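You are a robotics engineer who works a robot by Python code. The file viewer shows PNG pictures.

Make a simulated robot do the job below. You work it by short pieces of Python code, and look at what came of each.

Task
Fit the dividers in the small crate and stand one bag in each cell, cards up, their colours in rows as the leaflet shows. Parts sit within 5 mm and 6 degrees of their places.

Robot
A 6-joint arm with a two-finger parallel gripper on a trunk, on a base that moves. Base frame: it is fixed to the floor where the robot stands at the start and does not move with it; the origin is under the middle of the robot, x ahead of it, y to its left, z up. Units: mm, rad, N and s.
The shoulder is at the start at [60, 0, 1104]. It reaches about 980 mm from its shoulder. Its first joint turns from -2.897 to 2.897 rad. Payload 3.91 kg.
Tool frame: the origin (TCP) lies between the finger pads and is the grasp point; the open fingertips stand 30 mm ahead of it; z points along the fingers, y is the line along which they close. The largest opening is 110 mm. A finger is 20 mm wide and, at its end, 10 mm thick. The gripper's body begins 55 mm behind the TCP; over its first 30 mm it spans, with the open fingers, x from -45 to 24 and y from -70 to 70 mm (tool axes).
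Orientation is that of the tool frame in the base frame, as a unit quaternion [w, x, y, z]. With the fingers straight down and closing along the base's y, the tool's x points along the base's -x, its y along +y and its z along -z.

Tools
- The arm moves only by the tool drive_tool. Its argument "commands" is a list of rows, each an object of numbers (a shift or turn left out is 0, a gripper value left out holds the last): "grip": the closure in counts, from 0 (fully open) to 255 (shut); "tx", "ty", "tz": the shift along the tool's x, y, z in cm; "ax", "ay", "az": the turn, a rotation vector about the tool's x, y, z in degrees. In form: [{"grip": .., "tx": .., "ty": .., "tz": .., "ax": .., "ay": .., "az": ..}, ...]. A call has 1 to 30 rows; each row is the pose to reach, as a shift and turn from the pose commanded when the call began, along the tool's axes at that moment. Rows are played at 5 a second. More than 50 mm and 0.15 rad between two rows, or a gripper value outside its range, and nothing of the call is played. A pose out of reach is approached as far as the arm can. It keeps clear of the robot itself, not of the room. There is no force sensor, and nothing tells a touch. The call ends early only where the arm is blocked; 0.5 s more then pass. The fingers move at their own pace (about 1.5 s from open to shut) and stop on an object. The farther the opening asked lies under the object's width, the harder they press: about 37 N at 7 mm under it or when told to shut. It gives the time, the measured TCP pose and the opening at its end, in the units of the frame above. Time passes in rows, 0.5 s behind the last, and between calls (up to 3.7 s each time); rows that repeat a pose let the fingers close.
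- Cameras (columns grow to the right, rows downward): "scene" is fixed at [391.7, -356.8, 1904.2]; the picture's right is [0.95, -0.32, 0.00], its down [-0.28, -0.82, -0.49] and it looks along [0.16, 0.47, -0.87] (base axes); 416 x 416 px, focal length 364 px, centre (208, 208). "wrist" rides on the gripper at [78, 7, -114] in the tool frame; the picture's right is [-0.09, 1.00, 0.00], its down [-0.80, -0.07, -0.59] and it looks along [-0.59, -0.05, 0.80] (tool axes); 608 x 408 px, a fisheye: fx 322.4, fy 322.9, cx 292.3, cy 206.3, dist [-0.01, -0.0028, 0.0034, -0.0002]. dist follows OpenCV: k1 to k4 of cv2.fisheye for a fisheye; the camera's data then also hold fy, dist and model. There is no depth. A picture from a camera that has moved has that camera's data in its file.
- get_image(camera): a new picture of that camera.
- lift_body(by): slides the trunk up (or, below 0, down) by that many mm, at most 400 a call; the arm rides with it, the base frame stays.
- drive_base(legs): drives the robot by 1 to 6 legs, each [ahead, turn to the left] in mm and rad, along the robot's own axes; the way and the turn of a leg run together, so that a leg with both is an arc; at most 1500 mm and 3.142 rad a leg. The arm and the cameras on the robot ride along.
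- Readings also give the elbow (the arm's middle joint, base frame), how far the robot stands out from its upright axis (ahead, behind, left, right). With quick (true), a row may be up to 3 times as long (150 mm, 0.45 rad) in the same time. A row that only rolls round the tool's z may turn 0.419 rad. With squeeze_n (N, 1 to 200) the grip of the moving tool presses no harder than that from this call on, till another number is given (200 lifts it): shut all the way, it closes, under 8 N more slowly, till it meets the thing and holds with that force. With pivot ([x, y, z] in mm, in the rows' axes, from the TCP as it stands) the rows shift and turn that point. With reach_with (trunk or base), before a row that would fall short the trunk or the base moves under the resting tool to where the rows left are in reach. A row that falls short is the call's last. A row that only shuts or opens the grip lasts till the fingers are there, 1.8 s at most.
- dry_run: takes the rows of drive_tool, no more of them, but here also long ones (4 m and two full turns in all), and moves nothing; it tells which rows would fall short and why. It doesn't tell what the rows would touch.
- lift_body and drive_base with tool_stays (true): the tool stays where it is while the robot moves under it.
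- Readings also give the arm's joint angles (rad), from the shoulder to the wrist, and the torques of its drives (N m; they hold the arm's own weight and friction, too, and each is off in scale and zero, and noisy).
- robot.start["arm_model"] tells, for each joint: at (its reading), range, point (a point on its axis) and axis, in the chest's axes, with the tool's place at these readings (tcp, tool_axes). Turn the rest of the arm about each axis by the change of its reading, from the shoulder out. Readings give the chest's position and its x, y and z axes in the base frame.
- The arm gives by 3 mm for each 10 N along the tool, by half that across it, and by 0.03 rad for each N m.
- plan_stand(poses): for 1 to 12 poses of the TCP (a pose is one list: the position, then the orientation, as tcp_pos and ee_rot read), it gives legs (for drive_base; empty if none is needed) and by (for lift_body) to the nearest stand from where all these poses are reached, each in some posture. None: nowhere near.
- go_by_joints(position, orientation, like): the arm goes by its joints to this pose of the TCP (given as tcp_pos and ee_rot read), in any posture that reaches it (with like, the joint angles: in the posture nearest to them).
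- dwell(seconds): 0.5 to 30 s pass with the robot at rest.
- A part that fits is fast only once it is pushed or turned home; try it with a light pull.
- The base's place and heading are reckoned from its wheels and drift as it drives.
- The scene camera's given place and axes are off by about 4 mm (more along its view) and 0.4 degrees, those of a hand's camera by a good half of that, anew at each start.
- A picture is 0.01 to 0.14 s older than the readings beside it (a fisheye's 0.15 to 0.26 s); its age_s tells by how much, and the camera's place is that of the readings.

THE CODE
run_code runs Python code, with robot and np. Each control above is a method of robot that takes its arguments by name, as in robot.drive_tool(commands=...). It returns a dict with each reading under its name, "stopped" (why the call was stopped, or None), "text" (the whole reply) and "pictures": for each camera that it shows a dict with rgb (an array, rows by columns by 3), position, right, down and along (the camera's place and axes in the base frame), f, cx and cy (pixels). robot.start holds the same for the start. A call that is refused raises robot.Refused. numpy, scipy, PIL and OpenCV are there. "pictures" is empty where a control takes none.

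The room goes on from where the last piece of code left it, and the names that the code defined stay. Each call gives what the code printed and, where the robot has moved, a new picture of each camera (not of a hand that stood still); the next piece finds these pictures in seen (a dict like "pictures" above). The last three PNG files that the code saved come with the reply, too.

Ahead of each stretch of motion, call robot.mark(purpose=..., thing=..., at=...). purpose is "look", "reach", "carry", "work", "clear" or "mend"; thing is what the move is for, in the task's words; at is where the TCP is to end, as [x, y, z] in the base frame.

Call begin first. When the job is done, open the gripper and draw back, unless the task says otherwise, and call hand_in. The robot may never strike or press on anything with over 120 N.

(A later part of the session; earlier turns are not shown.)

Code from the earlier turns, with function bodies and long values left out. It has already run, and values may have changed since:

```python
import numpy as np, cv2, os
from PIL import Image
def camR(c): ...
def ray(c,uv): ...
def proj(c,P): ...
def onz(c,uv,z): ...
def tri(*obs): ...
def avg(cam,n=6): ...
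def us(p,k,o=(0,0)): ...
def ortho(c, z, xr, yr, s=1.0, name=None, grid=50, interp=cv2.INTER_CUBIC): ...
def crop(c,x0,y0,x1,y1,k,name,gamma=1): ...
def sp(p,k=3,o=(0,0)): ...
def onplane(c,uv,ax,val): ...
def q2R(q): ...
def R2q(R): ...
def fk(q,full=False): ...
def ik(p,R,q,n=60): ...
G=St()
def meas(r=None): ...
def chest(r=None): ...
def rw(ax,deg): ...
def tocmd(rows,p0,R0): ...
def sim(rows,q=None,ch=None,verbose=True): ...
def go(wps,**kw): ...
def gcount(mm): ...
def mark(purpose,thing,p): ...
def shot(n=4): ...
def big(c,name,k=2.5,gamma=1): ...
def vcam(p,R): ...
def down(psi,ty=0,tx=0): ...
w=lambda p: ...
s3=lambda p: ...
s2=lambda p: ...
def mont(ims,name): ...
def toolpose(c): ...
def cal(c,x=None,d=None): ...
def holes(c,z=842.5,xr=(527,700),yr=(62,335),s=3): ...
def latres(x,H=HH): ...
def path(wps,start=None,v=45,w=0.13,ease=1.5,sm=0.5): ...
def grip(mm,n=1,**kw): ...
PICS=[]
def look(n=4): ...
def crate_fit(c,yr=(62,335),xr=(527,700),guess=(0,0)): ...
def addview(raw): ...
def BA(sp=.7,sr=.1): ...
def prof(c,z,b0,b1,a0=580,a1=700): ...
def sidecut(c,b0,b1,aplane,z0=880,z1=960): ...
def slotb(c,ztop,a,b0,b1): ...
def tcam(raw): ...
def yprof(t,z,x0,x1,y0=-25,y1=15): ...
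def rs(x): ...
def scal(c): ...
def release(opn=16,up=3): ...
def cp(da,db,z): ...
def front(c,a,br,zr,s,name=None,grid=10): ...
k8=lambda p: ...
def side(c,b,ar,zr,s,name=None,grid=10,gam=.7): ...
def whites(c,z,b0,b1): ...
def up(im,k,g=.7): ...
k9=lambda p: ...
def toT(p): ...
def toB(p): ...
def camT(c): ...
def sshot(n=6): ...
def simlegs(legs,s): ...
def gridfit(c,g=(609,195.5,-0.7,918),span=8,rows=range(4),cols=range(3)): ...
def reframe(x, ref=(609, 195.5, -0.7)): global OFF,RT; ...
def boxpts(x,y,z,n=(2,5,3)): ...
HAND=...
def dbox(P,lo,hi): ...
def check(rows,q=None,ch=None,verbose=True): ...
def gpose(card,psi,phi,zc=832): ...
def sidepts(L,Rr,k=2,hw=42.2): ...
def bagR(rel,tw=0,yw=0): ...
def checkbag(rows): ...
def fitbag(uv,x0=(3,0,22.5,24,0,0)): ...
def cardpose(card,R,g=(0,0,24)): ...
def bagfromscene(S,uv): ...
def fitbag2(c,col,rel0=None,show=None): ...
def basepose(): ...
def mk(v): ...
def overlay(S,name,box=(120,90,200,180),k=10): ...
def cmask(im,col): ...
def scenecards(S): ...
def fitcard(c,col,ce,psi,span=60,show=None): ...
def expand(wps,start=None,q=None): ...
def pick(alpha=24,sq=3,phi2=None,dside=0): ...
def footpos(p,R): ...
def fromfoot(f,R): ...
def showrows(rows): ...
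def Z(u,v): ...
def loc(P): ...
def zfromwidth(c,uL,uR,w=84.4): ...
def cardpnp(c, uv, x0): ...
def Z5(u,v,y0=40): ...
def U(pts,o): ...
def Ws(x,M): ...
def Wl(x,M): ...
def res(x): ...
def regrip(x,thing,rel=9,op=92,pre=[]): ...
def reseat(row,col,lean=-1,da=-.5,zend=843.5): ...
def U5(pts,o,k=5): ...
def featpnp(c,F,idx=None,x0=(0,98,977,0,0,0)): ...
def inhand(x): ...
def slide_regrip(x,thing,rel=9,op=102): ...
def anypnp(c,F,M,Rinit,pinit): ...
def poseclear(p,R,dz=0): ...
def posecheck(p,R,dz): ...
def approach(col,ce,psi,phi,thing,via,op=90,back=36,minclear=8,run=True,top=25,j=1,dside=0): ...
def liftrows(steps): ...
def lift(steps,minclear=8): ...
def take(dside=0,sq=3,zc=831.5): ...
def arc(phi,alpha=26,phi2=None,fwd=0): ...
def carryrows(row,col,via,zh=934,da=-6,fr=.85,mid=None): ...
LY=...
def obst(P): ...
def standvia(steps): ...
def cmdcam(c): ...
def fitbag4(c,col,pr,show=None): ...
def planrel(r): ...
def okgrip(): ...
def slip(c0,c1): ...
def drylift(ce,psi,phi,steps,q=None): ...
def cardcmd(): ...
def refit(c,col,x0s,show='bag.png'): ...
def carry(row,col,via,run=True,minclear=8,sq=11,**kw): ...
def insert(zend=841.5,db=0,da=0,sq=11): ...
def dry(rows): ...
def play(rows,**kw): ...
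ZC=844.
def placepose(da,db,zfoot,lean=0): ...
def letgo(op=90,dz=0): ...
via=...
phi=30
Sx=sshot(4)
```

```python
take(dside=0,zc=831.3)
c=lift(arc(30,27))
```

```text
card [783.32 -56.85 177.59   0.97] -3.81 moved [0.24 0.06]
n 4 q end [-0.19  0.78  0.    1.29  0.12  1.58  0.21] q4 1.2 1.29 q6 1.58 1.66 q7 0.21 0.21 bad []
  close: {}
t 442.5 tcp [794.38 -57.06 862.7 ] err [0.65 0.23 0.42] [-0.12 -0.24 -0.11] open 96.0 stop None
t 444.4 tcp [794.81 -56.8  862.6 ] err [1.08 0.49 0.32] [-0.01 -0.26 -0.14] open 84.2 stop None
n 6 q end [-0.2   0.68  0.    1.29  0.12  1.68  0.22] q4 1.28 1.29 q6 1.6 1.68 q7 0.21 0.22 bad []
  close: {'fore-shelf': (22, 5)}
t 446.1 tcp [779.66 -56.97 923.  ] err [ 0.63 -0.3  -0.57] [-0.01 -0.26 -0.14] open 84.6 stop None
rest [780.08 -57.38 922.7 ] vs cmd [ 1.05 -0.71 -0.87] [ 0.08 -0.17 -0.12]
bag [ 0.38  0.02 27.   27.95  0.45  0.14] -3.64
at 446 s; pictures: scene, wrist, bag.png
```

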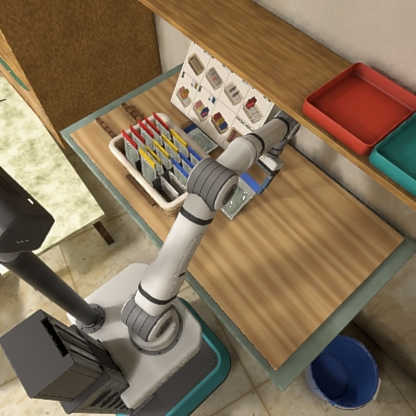

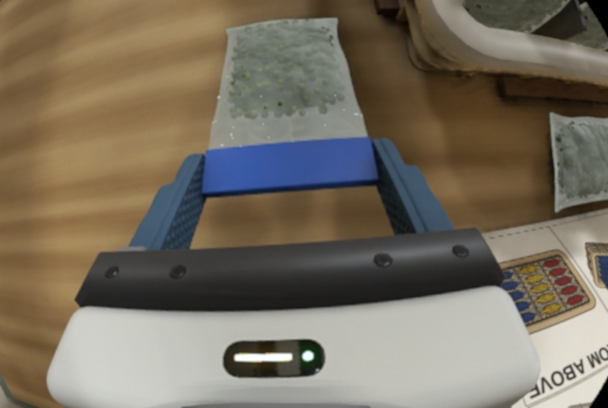

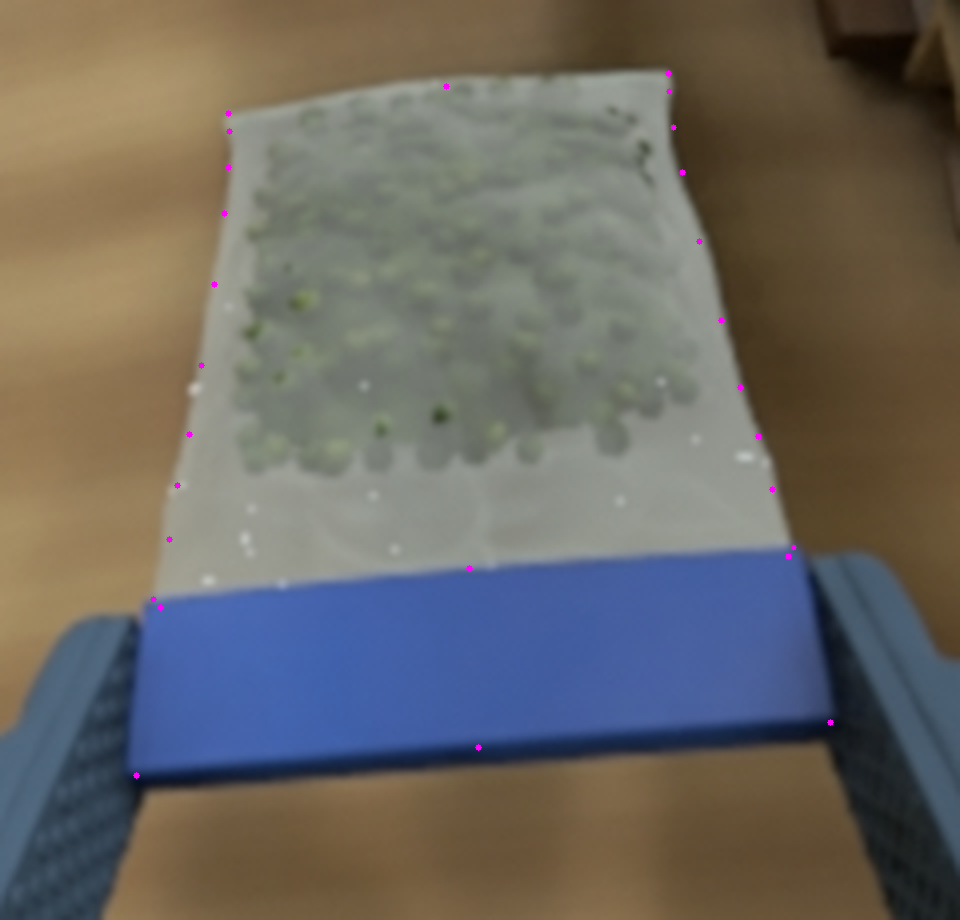

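```python
okgrip(); planrel(G.xb0[3]-1)
print(footpos(G.p,G.R))
via=[dict(p=G.p+[0,0,3],n=1)]+standvia([([-24,4,6],-6),([-30,8,8],-26),([-34,14,36],-46)])
rows=carry(1,'b',via,mid=[598,-42,958],fr=.75,run=False); print(dry(rows))
Qs,_=sim(rows,verbose=False); print(Qs[:,:2].round(2).T)
```

```text
[652.14 -51.63 826.76]
n 16 q end [-0.93 -0.16  0.    1.97 -0.41  1.05  1.09] q4 1.29 2.06 q6 0.95 1.68 q7 0.22 1.09 bad []
  close: {'wrist-shelf': (3, 3), 'fore-shelf': (3, 3)}
  bag close: {'table': (1, 0), 'cards': (14, 9)}
[779. -57. 925.] [-0.5   0.02 -0.87] [652. -52. 828.]
[763. -55. 934.] [-0.46  0.02 -0.89] [641. -50. 831.]
[736. -51. 948.] [-0.35  0.01 -0.94] [626. -47. 832.]
[716. -49. 962.] [-0.22  0.01 -0.98] [623. -45. 832.]
[696. -47. 976.] [-0.09  0.   -1.  ] [622. -44. 835.]
[674. -44. 993.] [ 0.05 -0.   -1.  ] [620. -42. 842.]
[ 652.  -40. 1010.] [ 0.19 -0.01 -0.98] [619. -39. 854.]
[ 631.  -39. 1035.] [ 0.29 -0.01 -0.96] [615. -38. 876.]
[ 614.  -42. 1075.] [ 0.34  0.   -0.94] [607. -40. 916.]
[ 597.  -40. 1111.] [ 0.39  0.01 -0.92] [598. -37. 951.]
[ 576.   -9. 1116.] [ 0.44  0.02 -0.9 ] [586.  -4. 957.]
[ 560.   32. 1115.] [ 0.45  0.03 -0.89] [572.  37. 956.]
[ 556.   67. 1112.] [ 0.45  0.03 -0.89] [568.  72. 953.]
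[ 558.   90. 1105.] [ 0.45  0.03 -0.89] [570.  95. 946.]
[ 558.   93. 1095.] [ 0.45  0.03 -0.89] [570.  98. 936.]
[ 558.   93. 1093.] [ 0.45  0.03 -0.89] [570.  98. 934.]
every row is in reach
[[-0.2  -0.21 -0.24 -0.26 -0.3  -0.34 -0.39 -0.44 -0.47 -0.51 -0.65 -0.79 -0.88 -0.92 -0.92 -0.93]
 [ 0.68  0.61  0.47  0.35  0.22  0.1  -0.02 -0.13 -0.21 -0.29 -0.31 -0.28 -0.22 -0.17 -0.16 -0.16]]
at 446 s; pictures: scene, wrist
```

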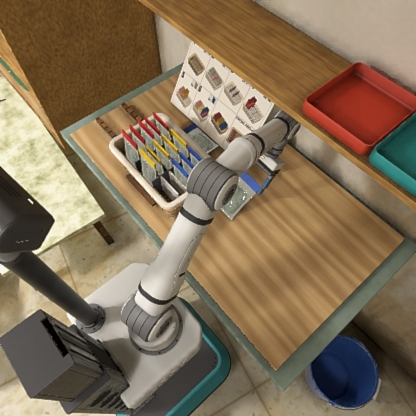

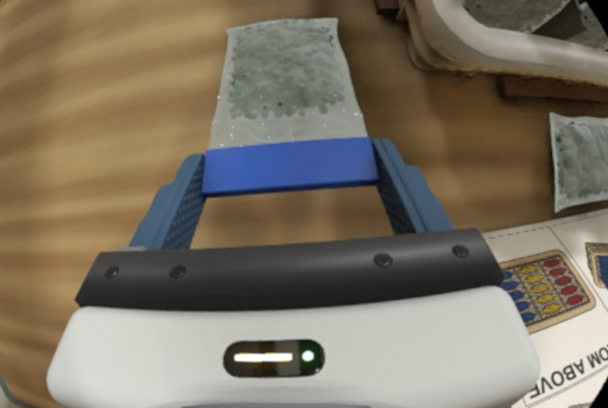

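```python
via=[dict(p=G.p+[0,0,3],n=1)]+standvia([([-44,1,6],-4),([-54,3,9],-24),([-48,8,36],-44)])
rows=carry(1,'b',via,mid=[598,-44,958],fr=.75,run=False); print(dry(rows))
Qs,_=sim(rows,verbose=False); print(Qs[:,:2].round(2).T)
```

```text
n 17 q end [-0.93 -0.16  0.    1.97 -0.41  1.05  1.09] q4 1.29 2.05 q6 0.99 1.68 q7 0.22 1.09 bad []
  close: {'wrist-shelf': (11, 3), 'fore-shelf': (11, 3)}
  bag close: {'table': (0, 0), 'cards': (8, 10)}
[779. -57. 925.] [-0.5   0.02 -0.87] [652. -52. 828.]
[764. -56. 930.] [-0.48  0.02 -0.88] [639. -51. 831.]
[732. -55. 939.] [-0.43  0.02 -0.9 ] [613. -51. 832.]
[709. -54. 952.] [-0.32  0.01 -0.95] [603. -50. 832.]
[689. -53. 966.] [-0.2   0.01 -0.98] [600. -49. 833.]
[670. -51. 981.] [-0.07  0.   -1.  ] [599. -48. 838.]
[652. -48. 998.] [ 0.07 -0.   -1.  ] [600. -46. 847.]
[ 635.  -45. 1015.] [ 0.19 -0.01 -0.98] [603. -44. 859.]
[ 620.  -45. 1047.] [ 0.28 -0.   -0.96] [602. -44. 888.]
[ 608.  -46. 1087.] [ 0.34  0.01 -0.94] [600. -44. 928.]
[ 593.  -36. 1115.] [ 0.39  0.02 -0.92] [594. -33. 956.]
[ 573.   -1. 1116.] [ 0.44  0.03 -0.9 ] [583.   3. 957.]
[ 559.   38. 1115.] [ 0.45  0.03 -0.89] [571.  43. 956.]
[ 556.   71. 1112.] [ 0.45  0.03 -0.89] [568.  76. 953.]
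[ 558.   90. 1105.] [ 0.45  0.03 -0.89] [570.  95. 945.]
[ 558.   93. 1095.] [ 0.45  0.03 -0.89] [570.  98. 936.]
[ 558.   93. 1093.] [ 0.45  0.03 -0.89] [570.  98. 934.]
every row is in reach
[[-0.2  -0.21 -0.22 -0.25 -0.27 -0.31 -0.35 -0.4  -0.44 -0.46 -0.52 -0.68 -0.81 -0.89 -0.92 -0.92 -0.93]
 [ 0.68  0.63  0.51  0.39  0.27  0.15  0.04 -0.07 -0.16 -0.24 -0.29 -0.31 -0.27 -0.21 -0.17 -0.16 -0.16]]
at 446 s; pictures: scene, wrist
```

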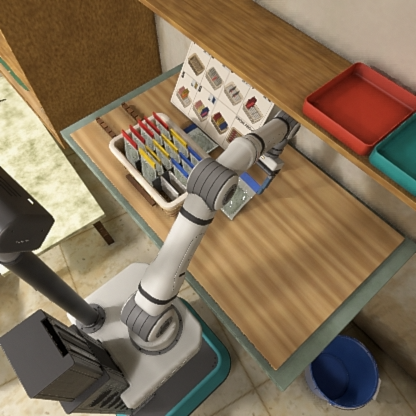

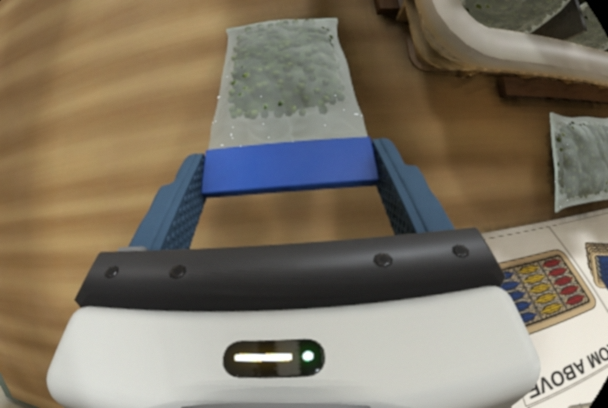

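```python
via=[dict(p=G.p+[0,0,4],n=1)]+standvia([([-46,1,8],-4),([-56,3,11],-24),([-54,6,38],-44)])
c=carry(1,'b',via,mid=[590,-46,958],fr=.75); chov=c
```

```text
n 17 q end [-0.93 -0.16  0.    1.97 -0.41  1.05  1.09] q4 1.29 2.07 q6 1.0 1.68 q7 0.22 1.09 bad []
  close: {'wrist-shelf': (10, 3), 'fore-shelf': (10, 3)}
  bag close: {'table': (1, 0), 'cards': (12, 10)}
t 449.7 tcp [ 556.45   93.3  1090.3 ] err [-1.22  0.15 -2.85] [-0.05 -0.1  -0.19] open 84.1 stop None
rest [ 557.51   92.23 1092.55] vs cmd [-0.17 -0.91 -0.6 ] [ 0.09 -0.14 -0.03]
bag [ 0.27 -0.01 27.02 28.19  0.46  0.17] -3.45
foot [-41.8 -97.1 934.1]
at 450 s; pictures: scene, wrist, bag.png
```

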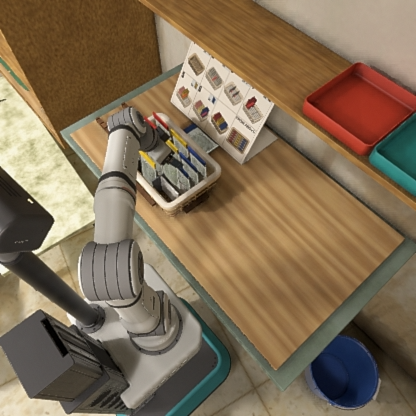

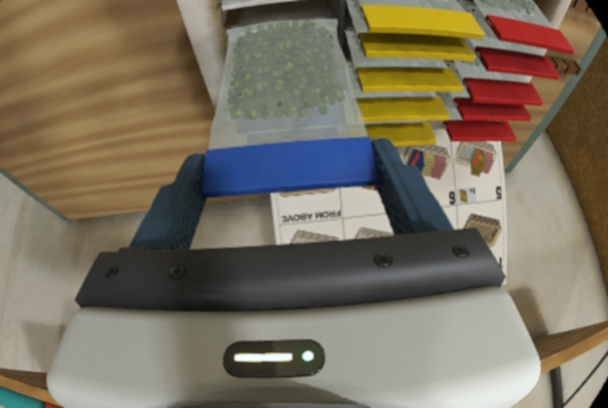

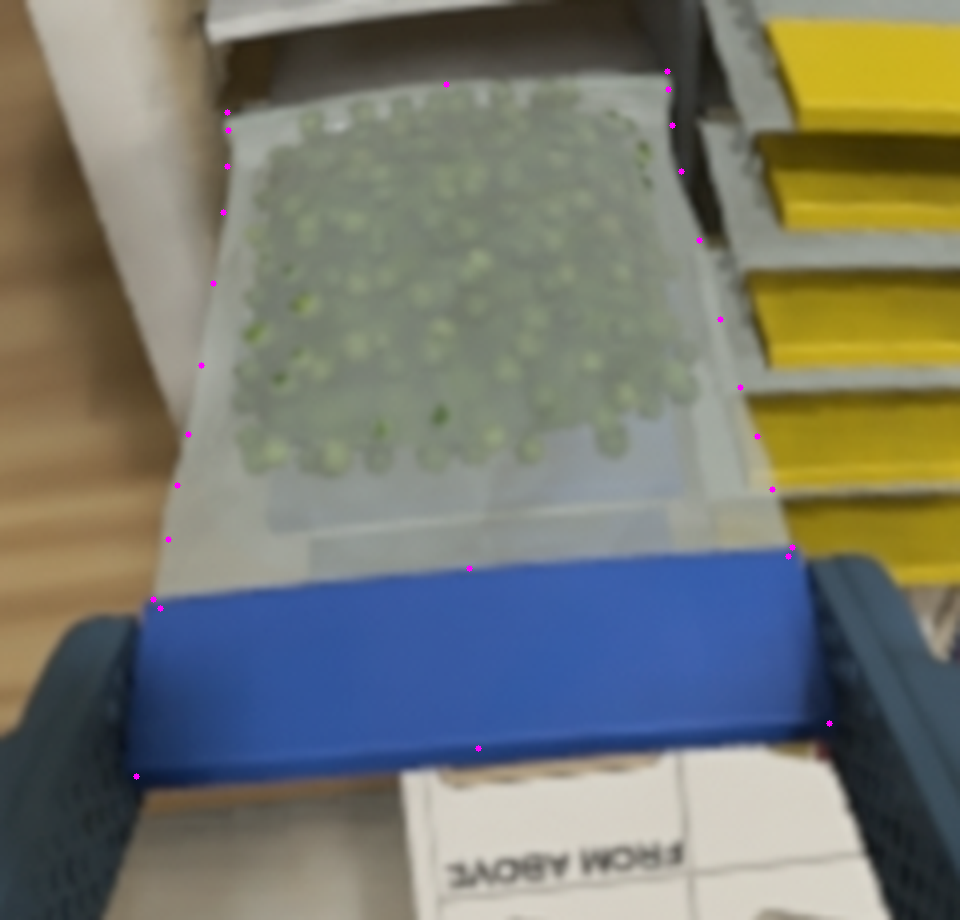

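```python
planrel(27.8) if False else None
xb=G.xb2.copy(); xb[3]=27.8; G.bag=(xb[:3],bagR(*xb[3:]))
c=insert(zend=841.5); slip(chov,c); print(G.r['joint torques'])
```

```text
n 8 q end [-0.9  -0.08  0.    2.14 -0.44  0.82  1.17] q4 1.98 2.14 q6 0.82 1.04 q7 1.1 1.19 bad []
  close: {}
t 451.6 tcp [562.99  92.4  999.9 ] err [-1.45 -0.66 -0.94] [-0.34 -0.37 -0.03] open 84.1 stop None
rest [ 564.9    92.84 1000.54] vs cmd [ 0.46 -0.22 -0.3 ] [-0.13 -0.5  -0.01]
slip px 0 0 0.81
[-0.45, -9.4, -1.56, -7.02, -0.63, -0.17, 0.01]
at 452 s; pictures: scene, wrist, m1.png
```

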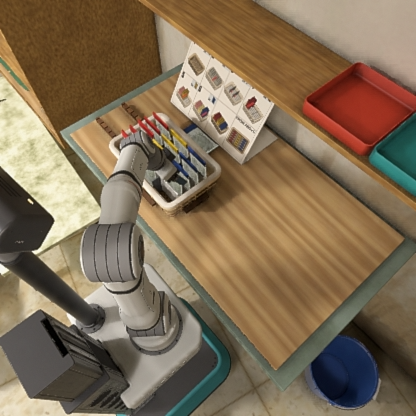

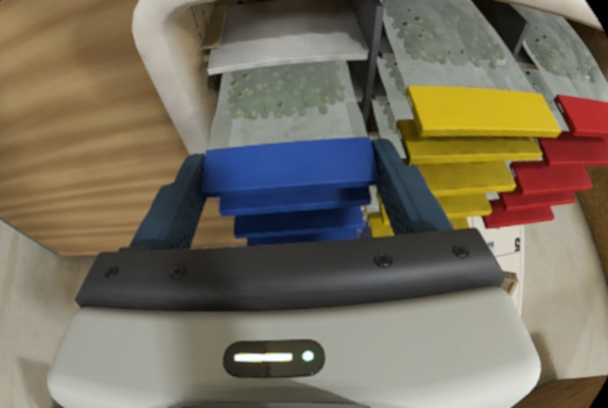

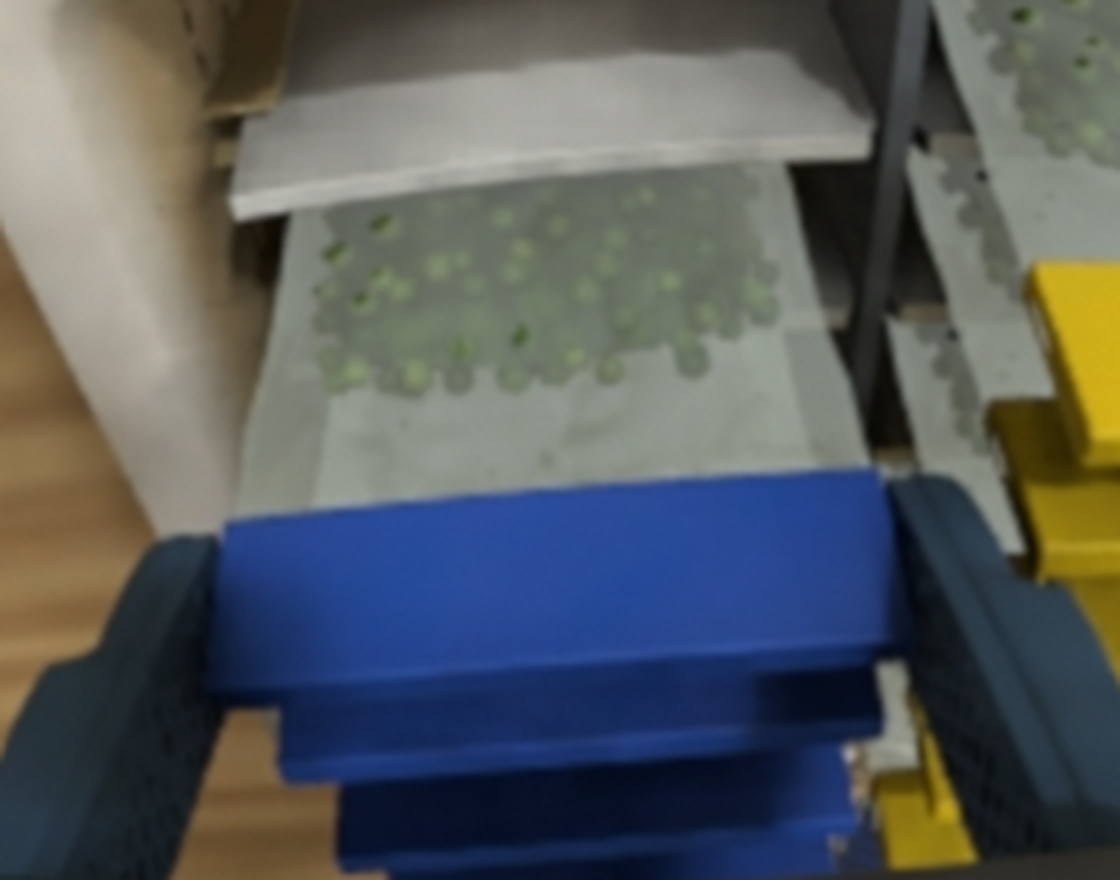

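```python
letgo(89)
c=look(3); Image.fromarray(up(c['rgb'][20:240,150:430],4,1.1)).save('m1.png')
print(len(PICS)); 
for i in range(-8,0): print(i,toolpose(PICS[i])[0].round())
print(HAND)
```

```text
t 452.4 tcp [562.93  92.53 999.8 ] err [-1.51 -0.53 -1.04] [-0.34 -0.37 -0.03] open 89.2 stop None
rest [ 564.85   92.98 1000.35] vs cmd [ 0.41 -0.09 -0.49] [-0.14 -0.5  -0.01]
140
-8 [545. 192. 995.]
-7 [537. 191. 997.]
-6 [537. 191. 996.]
-5 [811. -58. 893.]
-4 [780. -57. 923.]
-3 [ 558.   92. 1093.]
-2 [ 565.   93. 1001.]
-1 [ 565.   93. 1000.]
[[ -24.   -70.  -115. ]
 [ -24.   -70.   -85. ]
 [ -24.   -70.   -55. ]
 [   0.   -70.  -115. ]
 [   0.   -70.   -85. ]
 [   0.   -70.   -55. ]
 [  24.   -70.  -115. ]
 [  24.   -70.   -85. ]
 [  24.   -70.   -55. ]
 [ -24.   -52.5 -115. ]
 [ -24.   -52.5  -85. ]
 [ -24.   -52.5  -55. ]
 [   0.   -52.5 -115. ]
 [   0.   -52.5  -85. ]
 [   0.   -52.5  -55. ]
 [  24.   -52.5 -115. ]
 [  24.   -52.5  -85. ]
 [  24.   -52.5  -55. ]
 [ -24.   -35.  -115. ]
 [ -24.   -35.   -85. ]
 [ -24.   -35.   -55. ]
 [   0.   -35.  -115. ]
 [   0.   -35.   -85. ]
 [   0.   -35.   -55. ]
 [  24.   -35.  -115. ]
 [  24.   -35.   -85. ]
 [  24.   -35.   -55. ]
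 [ -24.   -17.5 -115. ]
 [ -24.   -17.5  -85. ]
 [ -24.   -17.5  -55. ]
 [   0.   -17.5 -115. ]
 [   0.   -17.5  -85. ]
 [   0.   -17.5  -55. ]
 [  24.   -17.5 -115. ]
 [  24.   -17.5  -85. ]
 [  24.   -17.5  -55. ]
 [ -24.     0.  -115. ]
 [ -24.     0.   -85. ]
 [ -24.     0.   -55. ]
 [   0.     0.  -115. ]
 [   0.     0.   -85. ]
 [   0.     0.   -55. ]
 [  24.     0.  -115. ]
 [  24.     0.   -85. ]
 [  24.     0.   -55. ]
 [ -24.    17.5 -115. ]
 [ -24.    17.5  -85. ]
 [ -24.    17.5  -55. ]
 [   0.    17.5 -115. ]
 [   0.    17.5  -85. ]
 [   0.    17.5  -55. ]
 [  24.    17.5 -115. ]
 [  24.    17.5  -85. ]
 [  24.    17.5  -55. ]
 [ -24.    35.  -115. ]
 [ -24.    35.   -85. ]
 [ -24.    35.   -55. ]
 [   0.    35.  -115. ]
 [   0.    35.   -85. ]
 [   0.    35.   -55. ]
 [  24.    35.  -115. ]
 [  24.    35.   -85. ]
 [  24.    35.   -55. ]
 [ -24.    52.5 -115. ]
 [ -24.    52.5  -85. ]
 [ -24.    52.5  -55. ]
 [   0.    52.5 -115. ]
 [   0.    52.5  -85. ]
 [   0.    52.5  -55. ]
 [  24.    52.5 -115. ]
 [  24.    52.5  -85. ]
 [  24.    52.5  -55. ]
 [ -24.    70.  -115. ]
 [ -24.    70.   -85. ]
 [ -24.    70.   -55. ]
 [   0.    70.  -115. ]
 [   0.    70.   -85. ]
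 [   0.    70.   -55. ]
 [  24.    70.  -115. ]
 [  24.    70.   -85. ]
 [  24.    70.   -55. ]
 [ -45.   -40.  -105. ]
 [ -45.   -40.   -80. ]
 [ -45.   -40.   -55. ]
 [ -24.   -40.  -105. ]
 [ -24.   -40.   -80. ]
 [ -24.   -40.   -55. ]
 [ -45.   -20.  -105. ]
 [ -45.   -20.   -80. ]
 [ -45.   -20.   -55. ]
 [ -24.   -20.  -105. ]
 [ -24.   -20.   -80. ]
 [ -24.   -20.   -55. ]
 [ -45.     0.  -105. ]
 [ -45.     0.   -80. ]
 [ -45.     0.   -55. ]
 [ -24.     0.  -105. ]
 [ -24.     0.   -80. ]
 [ -24.     0.   -55. ]
 [ -45.    20.  -105. ]
 [ -45.    20.   -80. ]
 [ -45.    20.   -55. ]
 [ -24.    20.  -105. ]
 [ -24.    20.   -80. ]
 [ -24.    20.   -55. ]
 [ -45.    40.  -105. ]
 [ -45.    40.   -80. ]
 [ -45.    40.   -55. ]
 [ -24.    40.  -105. ]
 [ -24.    40.   -80. ]
 [ -24.    40.   -55. ]
 [  64.   -10.  -122. ]
 [  64.     7.  -122. ]
 [  64.    24.  -122. ]
 [  91.   -10.  -103. ]
 [  91.     7.  -103. ]
 [  91.    24.  -103. ]
 [ 110.   -10.  -129. ]
 [ 110.     7.  -129. ]
 [ 110.    24.  -129. ]
 [  84.   -10.  -149. ]
 [  84.     7.  -149. ]
 [  84.    24.  -149. ]]
at 453 s; pictures: scene, wrist, m1.png
```

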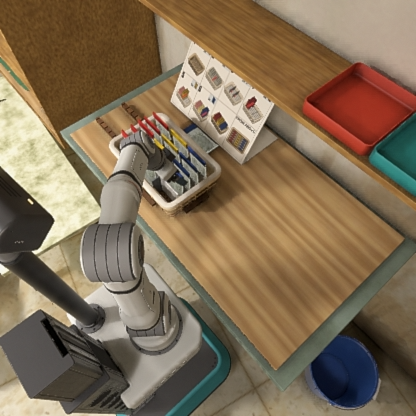

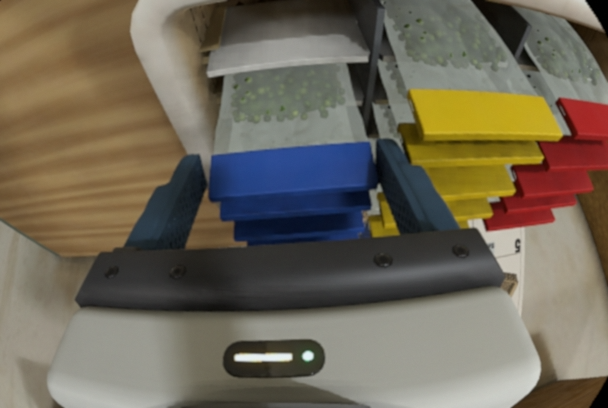

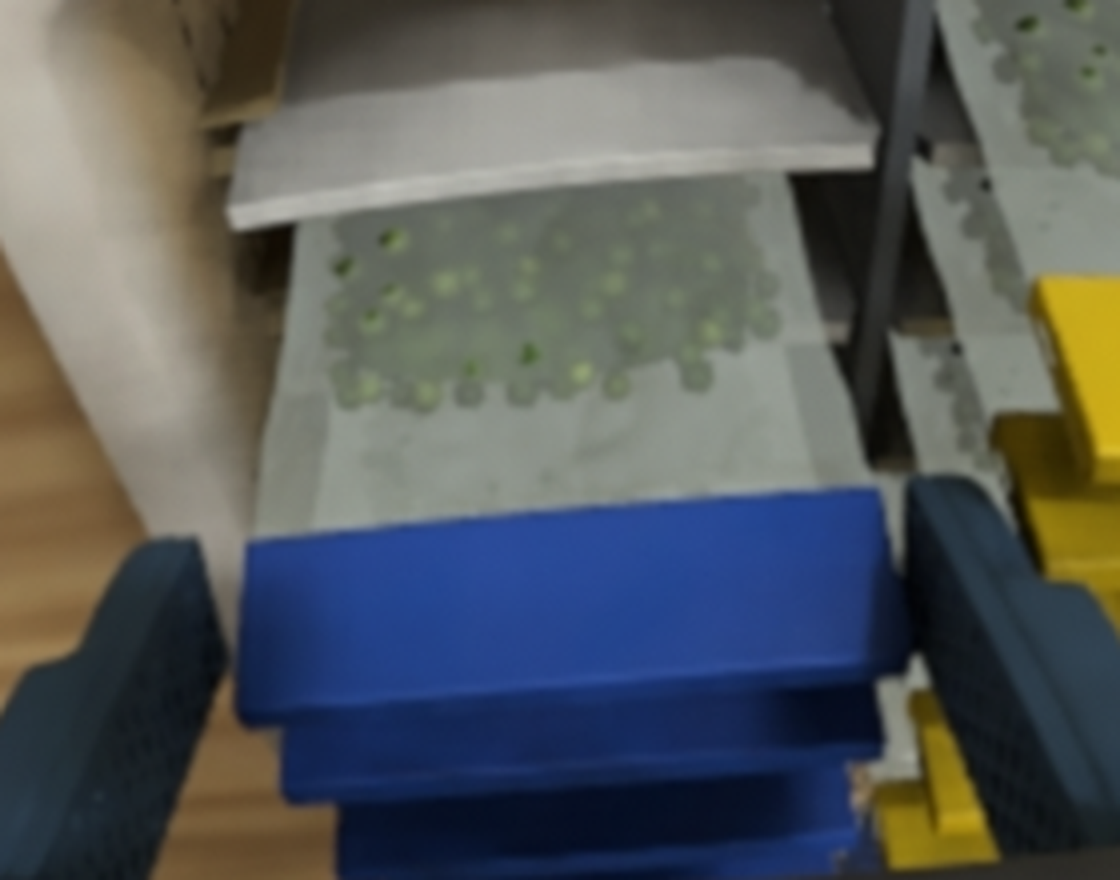

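```python
k=cal(PICS[-4]); a=ortho(k,832,(660,900),(-40,300),2.6,grid=20)
Sx=sshot(6); b=ortho(Sx,842,(660,900),(20,380),2.6,grid=20)
Image.fromarray(a).save('m1.png'); Image.fromarray(b).save('m2.png')
Image.fromarray(up(PICS[-4]['rgb'][0:260,380:608],4,1.0)).save('m3.png')
```

```text
at 453 s; pictures: m1.png, m2.png, m3.png
```

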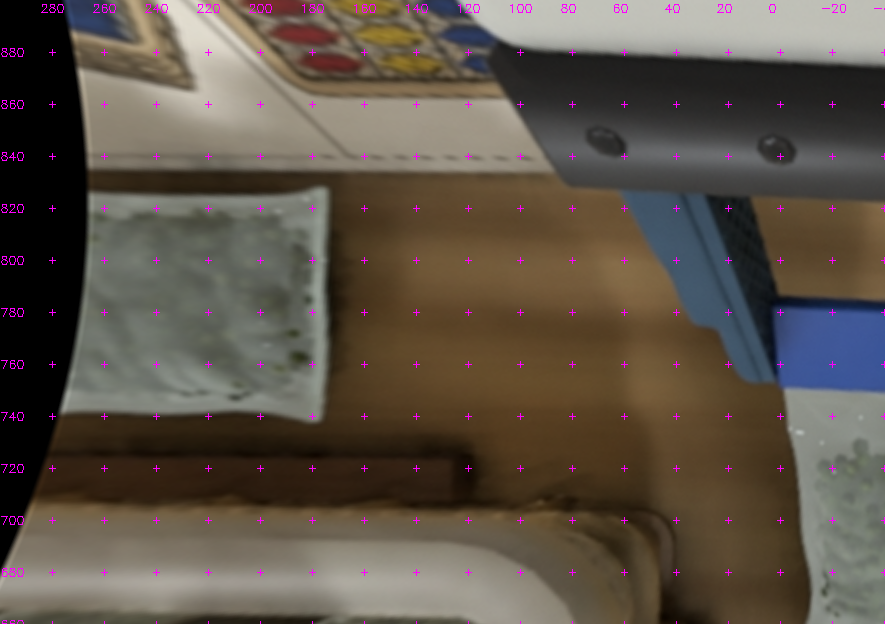

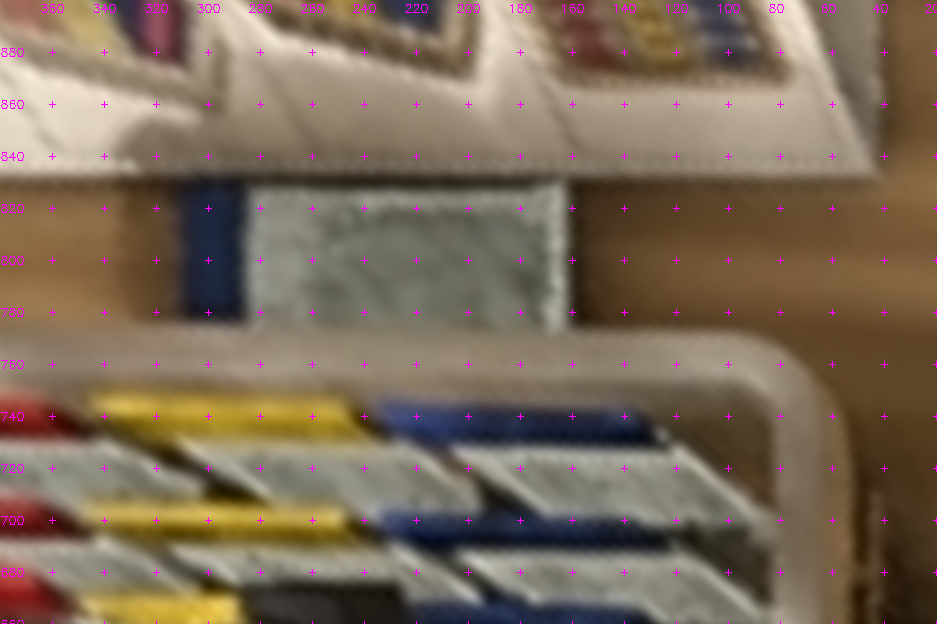

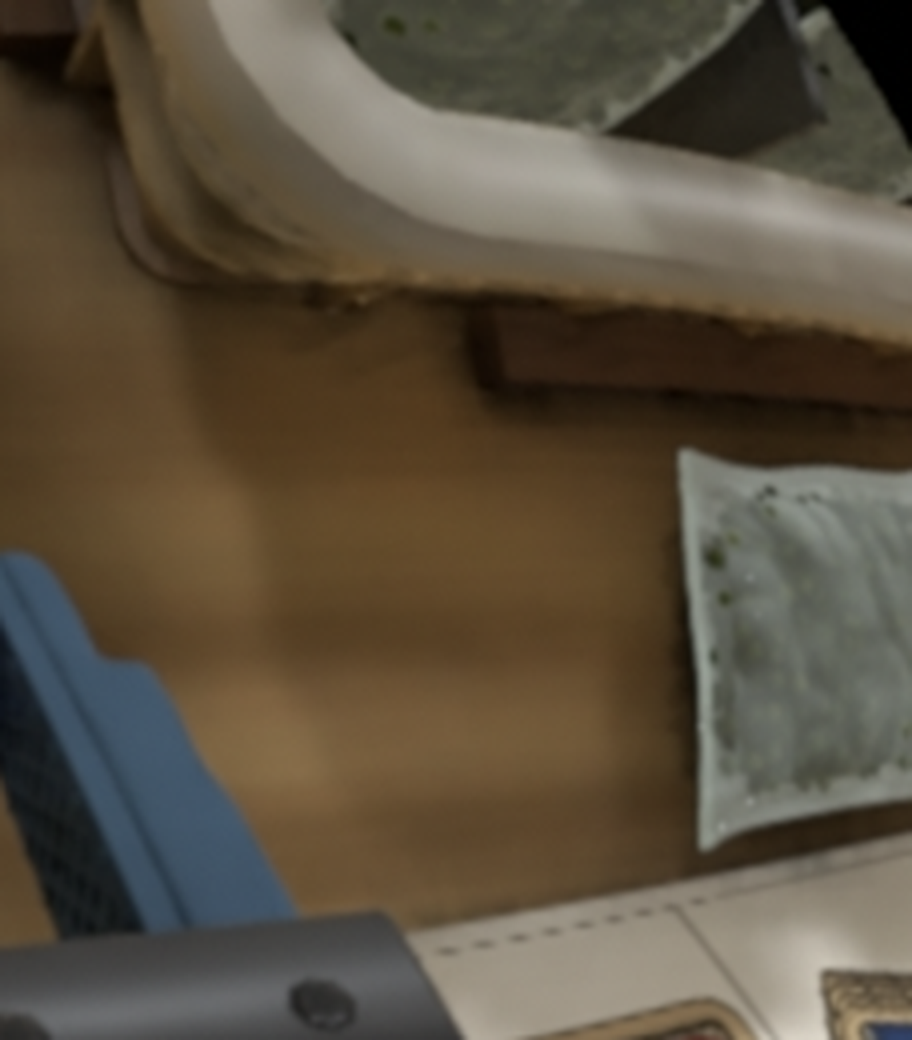

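```python
def Rp(la,lb): return rw('x',lb)@rw('y',la)@down(180)
def tipto(a,b,zlow,R):
    C=np.array([[x_,y_,30.] for x_ in(-10,10) for y_ in(-9,9)])@R.T
    p=np.array([a,b,0.])-R[:,2]*30; p[2]=zlow-C[:,2].min(); return p
for la,lb in [(12,10),(12,14),(12,18),(10,14),(10,18)]:
    R=Rp(la,lb)
    for z in (864,832.3):
        p=tipto(783,329,z,R); cp_,cR=chest(); q,e=ik(cR.T@(p-cp_),cR.T@R,np.array([-.7,.9,0,.8,0,1.4,.8])); _,_,pts,_=fk(q,True); pts=pts@cR.T+cp_
        print(la,lb,z,p.round(),q.round(2),round(e,1),'wrist',pts[4].round(),np.linalg.norm(pts[4]-pts[1]).round(),'elbow',pts[2].round())
print(robot.start['arm_model'])
```

```text
12 10 864 [789. 324. 897.] [-0.69  1.1   0.    0.51  0.27  1.58  0.67] 0.0 wrist [ 832.  289. 1094.] 764.0 elbow [ 546.   52. 1072.]
12 10 832.3 [789. 324. 865.] [-0.69  1.1   0.    0.6   0.27  1.5   0.65] 0.0 wrist [ 832.  289. 1062.] 758.0 elbow [ 545.   52. 1073.]
12 14 864 [789. 322. 897.] [-0.68  1.04  0.    0.65  0.32  1.48  0.61] 0.0 wrist [ 832.  273. 1091.] 754.0 elbow [ 542.   41. 1096.]
12 14 832.3 [789. 322. 865.] [-0.68  1.04  0.    0.72  0.32  1.4   0.59] 0.0 wrist [ 832.  273. 1060.] 747.0 elbow [ 543.   42. 1093.]
12 18 864 [789. 320. 897.] [-0.66  0.99  0.    0.76  0.38  1.39  0.56] 0.0 wrist [ 832.  258. 1087.] 744.0 elbow [ 538.   31. 1113.]
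12 18 832.3 [789. 320. 865.] [-0.66  1.    0.    0.81  0.39  1.32  0.53] 0.0 wrist [ 832.  258. 1056.] 737.0 elbow [ 541.   33. 1108.]
10 14 864 [788. 322. 897.] [-0.68  1.    0.    0.72  0.3   1.42  0.61] 0.0 wrist [ 824.  273. 1092.] 748.0 elbow [ 535.   39. 1109.]
10 14 832.3 [788. 322. 865.] [-0.68  1.01  0.    0.78  0.31  1.35  0.59] 0.0 wrist [ 824.  273. 1061.] 741.0 elbow [ 537.   40. 1104.]
10 18 864 [788. 320. 897.] [-0.67  0.96  0.    0.81  0.36  1.33  0.56] 0.0 wrist [ 824.  258. 1089.] 737.0 elbow [ 532.   29. 1124.]
10 18 832.3 [788. 320. 865.] [-0.67  0.97  0.    0.86  0.37  1.27  0.53] 0.0 wrist [ 824.  258. 1057.] 731.0 elbow [ 535.   31. 1118.]
{'at': [0.4571, 0.16685, 0.0, 1.95233, 0.0, 1.02241, -0.4571], 'range': [[-2.86234, 2.86234], [-1.46608, 2.05949], [0.0, 0.0], [0.03491, 2.56563], [-2.86234, 2.86234], [-2.00713, 2.00713], [-3.00197, 3.00197]], 'point': [[59.9, 0.0, -159.8], [59.9, 0.0, 0.2], [77.8, -8.8, 118.5], [152.9, -45.8, 388.3], [261.3, -99.1, 358.9], [454.0, -193.8, 227.8], [454.0, -193.8, 157.8]], 'axis': [[0.0001, 0.0, -1.0], [0.4413, 0.8973, 0.0], [0.0, 0.0, 0.0], [0.4413, 0.8973, 0.0], [0.7659, -0.3767, -0.5211], [0.4413, 0.8974, 0.0], [0.0001, -0.0001, -1.0]], 'slides': [False, False, False, False, False, False, False], 'tcp': [454.0, -193.8, 22.8], 'tool_axes': [[-1.0, -0.0001, -0.0001], [-0.0001, 1.0, -0.0001], [0.0001, -0.0001, -1.0]]}
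at 453 s; pictures: none, as the robot has not moved
```

```python
R1=Rp(11,14); R0=Rp(11,6)
wps=[dict(p=G.p+[-2,.6,12],v=12),dict(p=G.p+[-8,.6,44],v=28),dict(p=G.p+[10,-45,52]),
     dict(p=[640,-42,1015],R=Rp(-4,0),g=gcount(45)),dict(p=[745,-44,915],R=Rp(7,2),g=gcount(10)),
     dict(p=tipto(784,10,870,R0),R=R0,g=255),dict(p=tipto(784,150,868,Rp(11,10)),R=Rp(11,10)),dict(p=tipto(784,300,864,R1),R=R1),dict(p=tipto(784,329,858,R1),v=15),dict(p=tipto(784,330,856,R1),v=5)]
rows=path(expand(wps)); Qs,bad,best=check(rows)
def tipclear(rows,w=None):
    o={}
    for i,(p_,R_,g_) in enumerate(rows):
        hw=(110*(1-g_/255))/2+13
        P=np.array([[x_,y_,z_] for x_ in(-10,10) for y_ in(-hw,0,hw) for z_ in(30,0,-30)])@R_.T+p_
        for k,d in obst(P).items():
            if d.min()<o.get(k,(1e9,))[0]: o[k]=(round(d.min()),i)
    return o
print(tipclear(rows[3:])); print(dry(rows))
for r_ in rows: print(r_[0].round(),r_[1][:,2].round(2),round(r_[2]))
```

```text
n 21 q end [-0.68  1.03  0.    0.69  0.31  1.43  0.61] q4 0.69 2.13 q6 0.84 1.43 q7 0.22 1.16 bad []
  close: {}
{'shelf': (221, 3), 'wall': (233, 17), 'table': (25, 17), 'crate': (32, 7), 'cab': (472, 17), 'leaf': (46, 17), 'cards': (17, 1), 'lying': (4, 16)}
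every row is in reach
[ 563.   93. 1007.] [ 0.43  0.03 -0.9 ] 49
[ 560.   94. 1025.] [ 0.43  0.03 -0.9 ] 49
[ 562.   81. 1046.] [ 0.43  0.03 -0.9 ] 49
[ 579.   44. 1049.] [ 0.4   0.03 -0.92] 57
[ 601.   12. 1038.] [ 0.29  0.02 -0.96] 89
[ 623.  -19. 1025.] [ 0.16  0.01 -0.99] 124
[ 649.  -41. 1007.] [ 0.06  0.   -1.  ] 156
[680. -43. 977.] [-0.    0.01 -1.  ] 182
[712. -43. 946.] [-0.06  0.02 -1.  ] 207
[744. -40. 919.] [-0.12  0.04 -0.99] 230
[773. -12. 907.] [-0.17  0.08 -0.98] 246
[789.  26. 902.] [-0.19  0.11 -0.98] 255
[790.  70. 901.] [-0.19  0.13 -0.97] 255
[790. 114. 901.] [-0.19  0.16 -0.97] 255
[790. 159. 900.] [-0.19  0.18 -0.97] 255
[790. 203. 899.] [-0.19  0.2  -0.96] 255
[790. 247. 898.] [-0.19  0.22 -0.96] 255
[790. 288. 896.] [-0.19  0.23 -0.95] 255
[790. 307. 894.] [-0.19  0.24 -0.95] 255
[790. 320. 891.] [-0.19  0.24 -0.95] 255
[790. 323. 889.] [-0.19  0.24 -0.95] 255
at 453 s; pictures: scene, wrist
```

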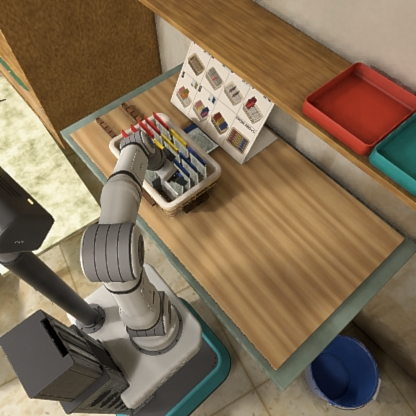

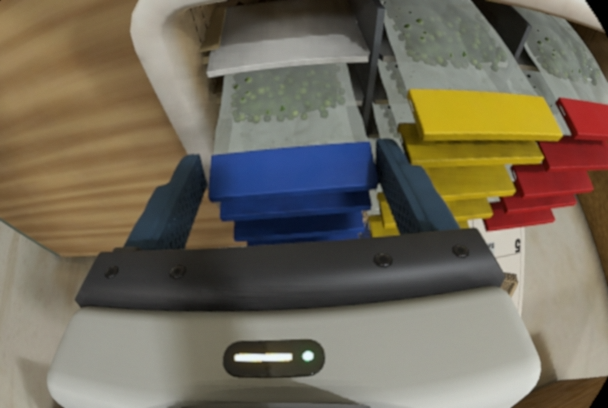

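```python
mark('reach','last blue bag, behind the crate',tipto(783,326,832.3,R1)); play(rows)
c=look(4); cc=cmdcam(c)
Image.fromarray(ortho(cc,ZC,(690,880),(140,400),3.5,grid=20)).save('m1.png')
print(G.r['joint torques'])
```

```text
t 457.3 tcp [790.22 321.59 886.8 ] err [ 0.5  -1.28 -1.8 ] [-0.27 -0.25  0.14] open 29.0 stop None
rest [790.98 321.8  888.97] vs cmd [ 1.25 -1.08  0.36] [-0.25 -0.3  -0.  ]
[0.27, -30.69, -1.89, -7.31, 0.21, 0.14, 0.05]
at 458 s; pictures: scene, wrist, m1.png
```

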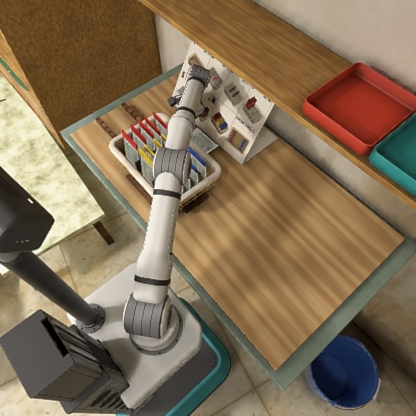

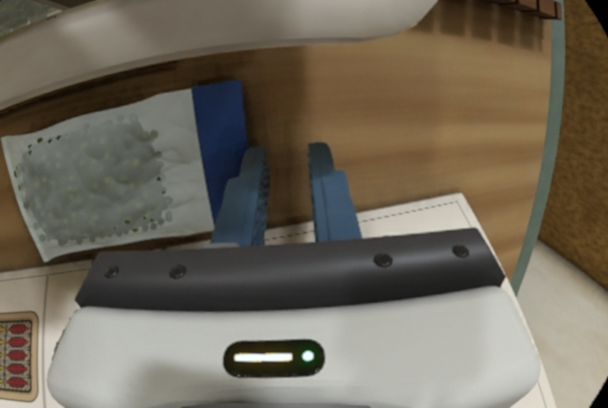

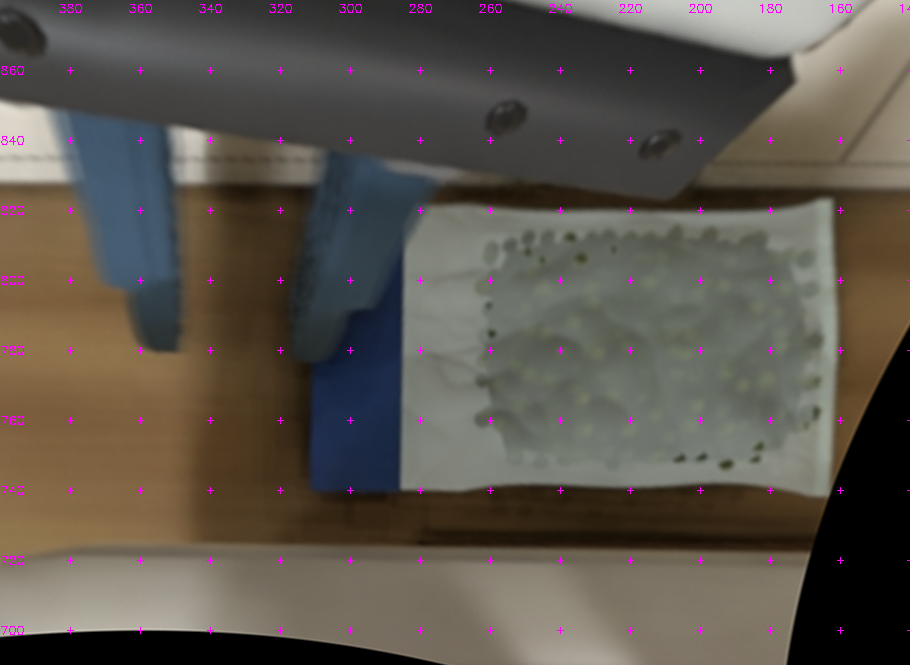

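```python
r=robot.get_image(camera='wrist'); print(r['text'][:600]); print({k:v for k,v in r.items() if k not in('pictures','text')})
print(G.r['text'][:900])
```

```text
taken
{'stopped': None, 'taken': ''}
time: 457.3
tcp_pos: [619.2, 590.4, 886.8]
ee_rot: [-0.114, -0.2, 0.968, 0.099]
opening: 29.0
joint angles: [-0.682, 1.035, 0.0, 0.67, 0.304, 1.442, 0.616]
joint torques: [0.27, -30.69, -1.89, -7.31, 0.21, 0.14, 0.05]
elbow: [494.4, 234.9, 1096.0]
joints allow a turn about the tool's z of: [2.269, -3.491]
trunk travel left (down, up): [-349.0, 261.0]
robot x, y, heading: [256.8, -102.7, 0.382]
stands out: [691.0, 260.0, 554.0, 263.0]
chest position: [258.3, -100.8, 924.4]
chest axes: [[0.9288, 0.3707, -0.0001], [-0.3707, 0.9288, -0.0001], [0.0001, 0.0001, 1.0]]
at 459 s; pictures: none, as the robot has not moved
```

```python
c=look(2); Image.fromarray(up(c['rgb'][60:260,170:420],4,1.0)).save('m1.png')
pt,Rt=toolpose(PICS[-1])
for hw in (0,10,14.5): print(hw,(proj(c,np.array([[10,-hw,30],[10,hw,30]])@Rt.T+pt)-[170,60])*4+2)
```

```text
rest [790.73 321.32 889.24] vs cmd [ 1.01 -1.55  0.64] [-0.26 -0.27  0.  ]
0 [[468.07 342.66]
 [468.07 342.66]]
10 [[387.62 349.77]
 [549.09 336.16]]
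14.5 [[351.78 353.16]
 [585.56 333.45]]
at 459 s; pictures: m1.png
```

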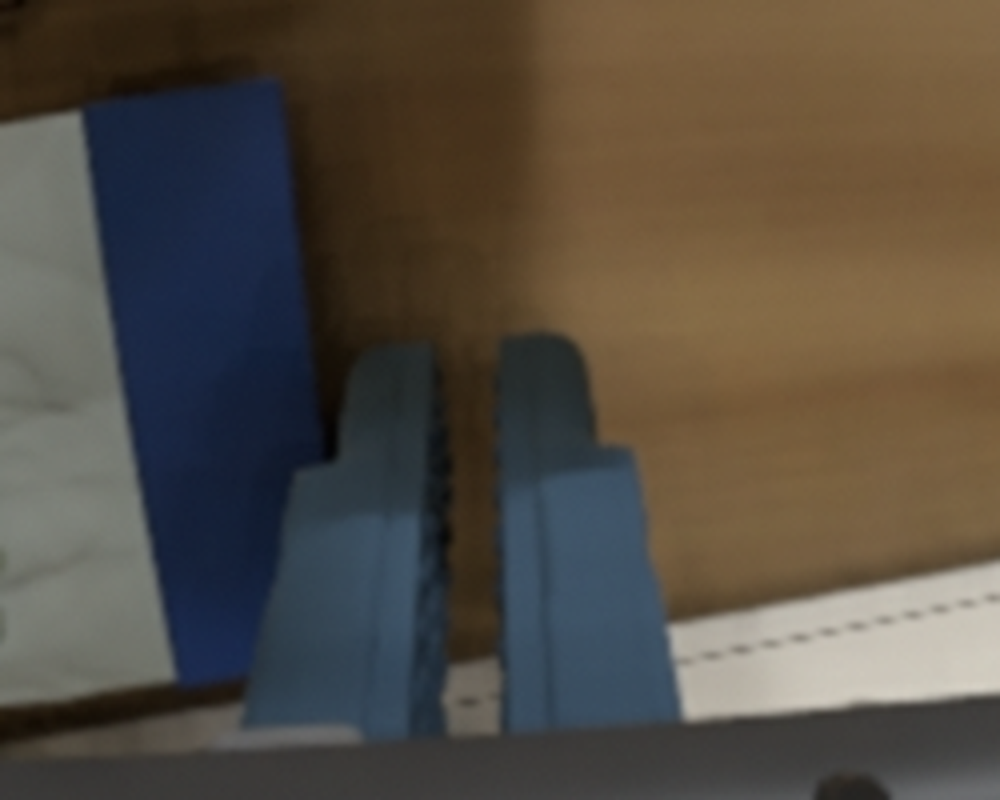

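```python
ly=LY.pop('B1',None)
R2=Rp(11,11)
wps=[dict(p=tipto(780.5,330,838,R1),v=12),dict(p=tipto(780.5,328,831.4,R1),v=6),dict(p=tipto(780.5,316,831.2,R1),v=9),dict(p=tipto(779,245,831.2,R2),R=R2,v=20),dict(p=tipto(779,240,831.2,R2),v=8)]
rows=path(expand(wps)); Qs,bad,best=check(rows); print({k:round(v[0]) for k,v in best.items() if v[0]<40})
assert not bad and min(v[0] for v in best.values())>8
mark('work','last blue bag, sliding it out from behind the crate',tipto(772,-45,831.2,R0)); play(rows)
c=look(4); cc=cmdcam(c)
Image.fromarray(ortho(cc,ZC,(690,880),(50,310),3.5,grid=20)).save('m1.png'); print(G.r['joint torques'])
```

```text
n 10 q end [-0.59  0.85  0.    1.1   0.28  1.26  0.48] q4 0.71 1.1 q6 1.26 1.42 q7 0.48 0.61 bad []
  close: {'hand-leaf': (20, 3)}
{('hand', 'leaf'): 20, ('hand', 'cards'): 29, ('wrist', 'leaf'): 33, ('fore', 'cards'): 38}
t 461.2 tcp [784.87 234.64 864.9 ] err [0.15 0.26 1.2 ] [ 0.46 -0.29 -0.05] open 0.0 stop None
rest [785.48 234.21 865.71] vs cmd [ 0.75 -0.17  2.01] [ 0.62 -0.21 -0.05]
[3.15, -23.71, -1.52, -4.46, -1.34, 0.58, 0.05]
at 461 s; pictures: scene, wrist, m1.png
```

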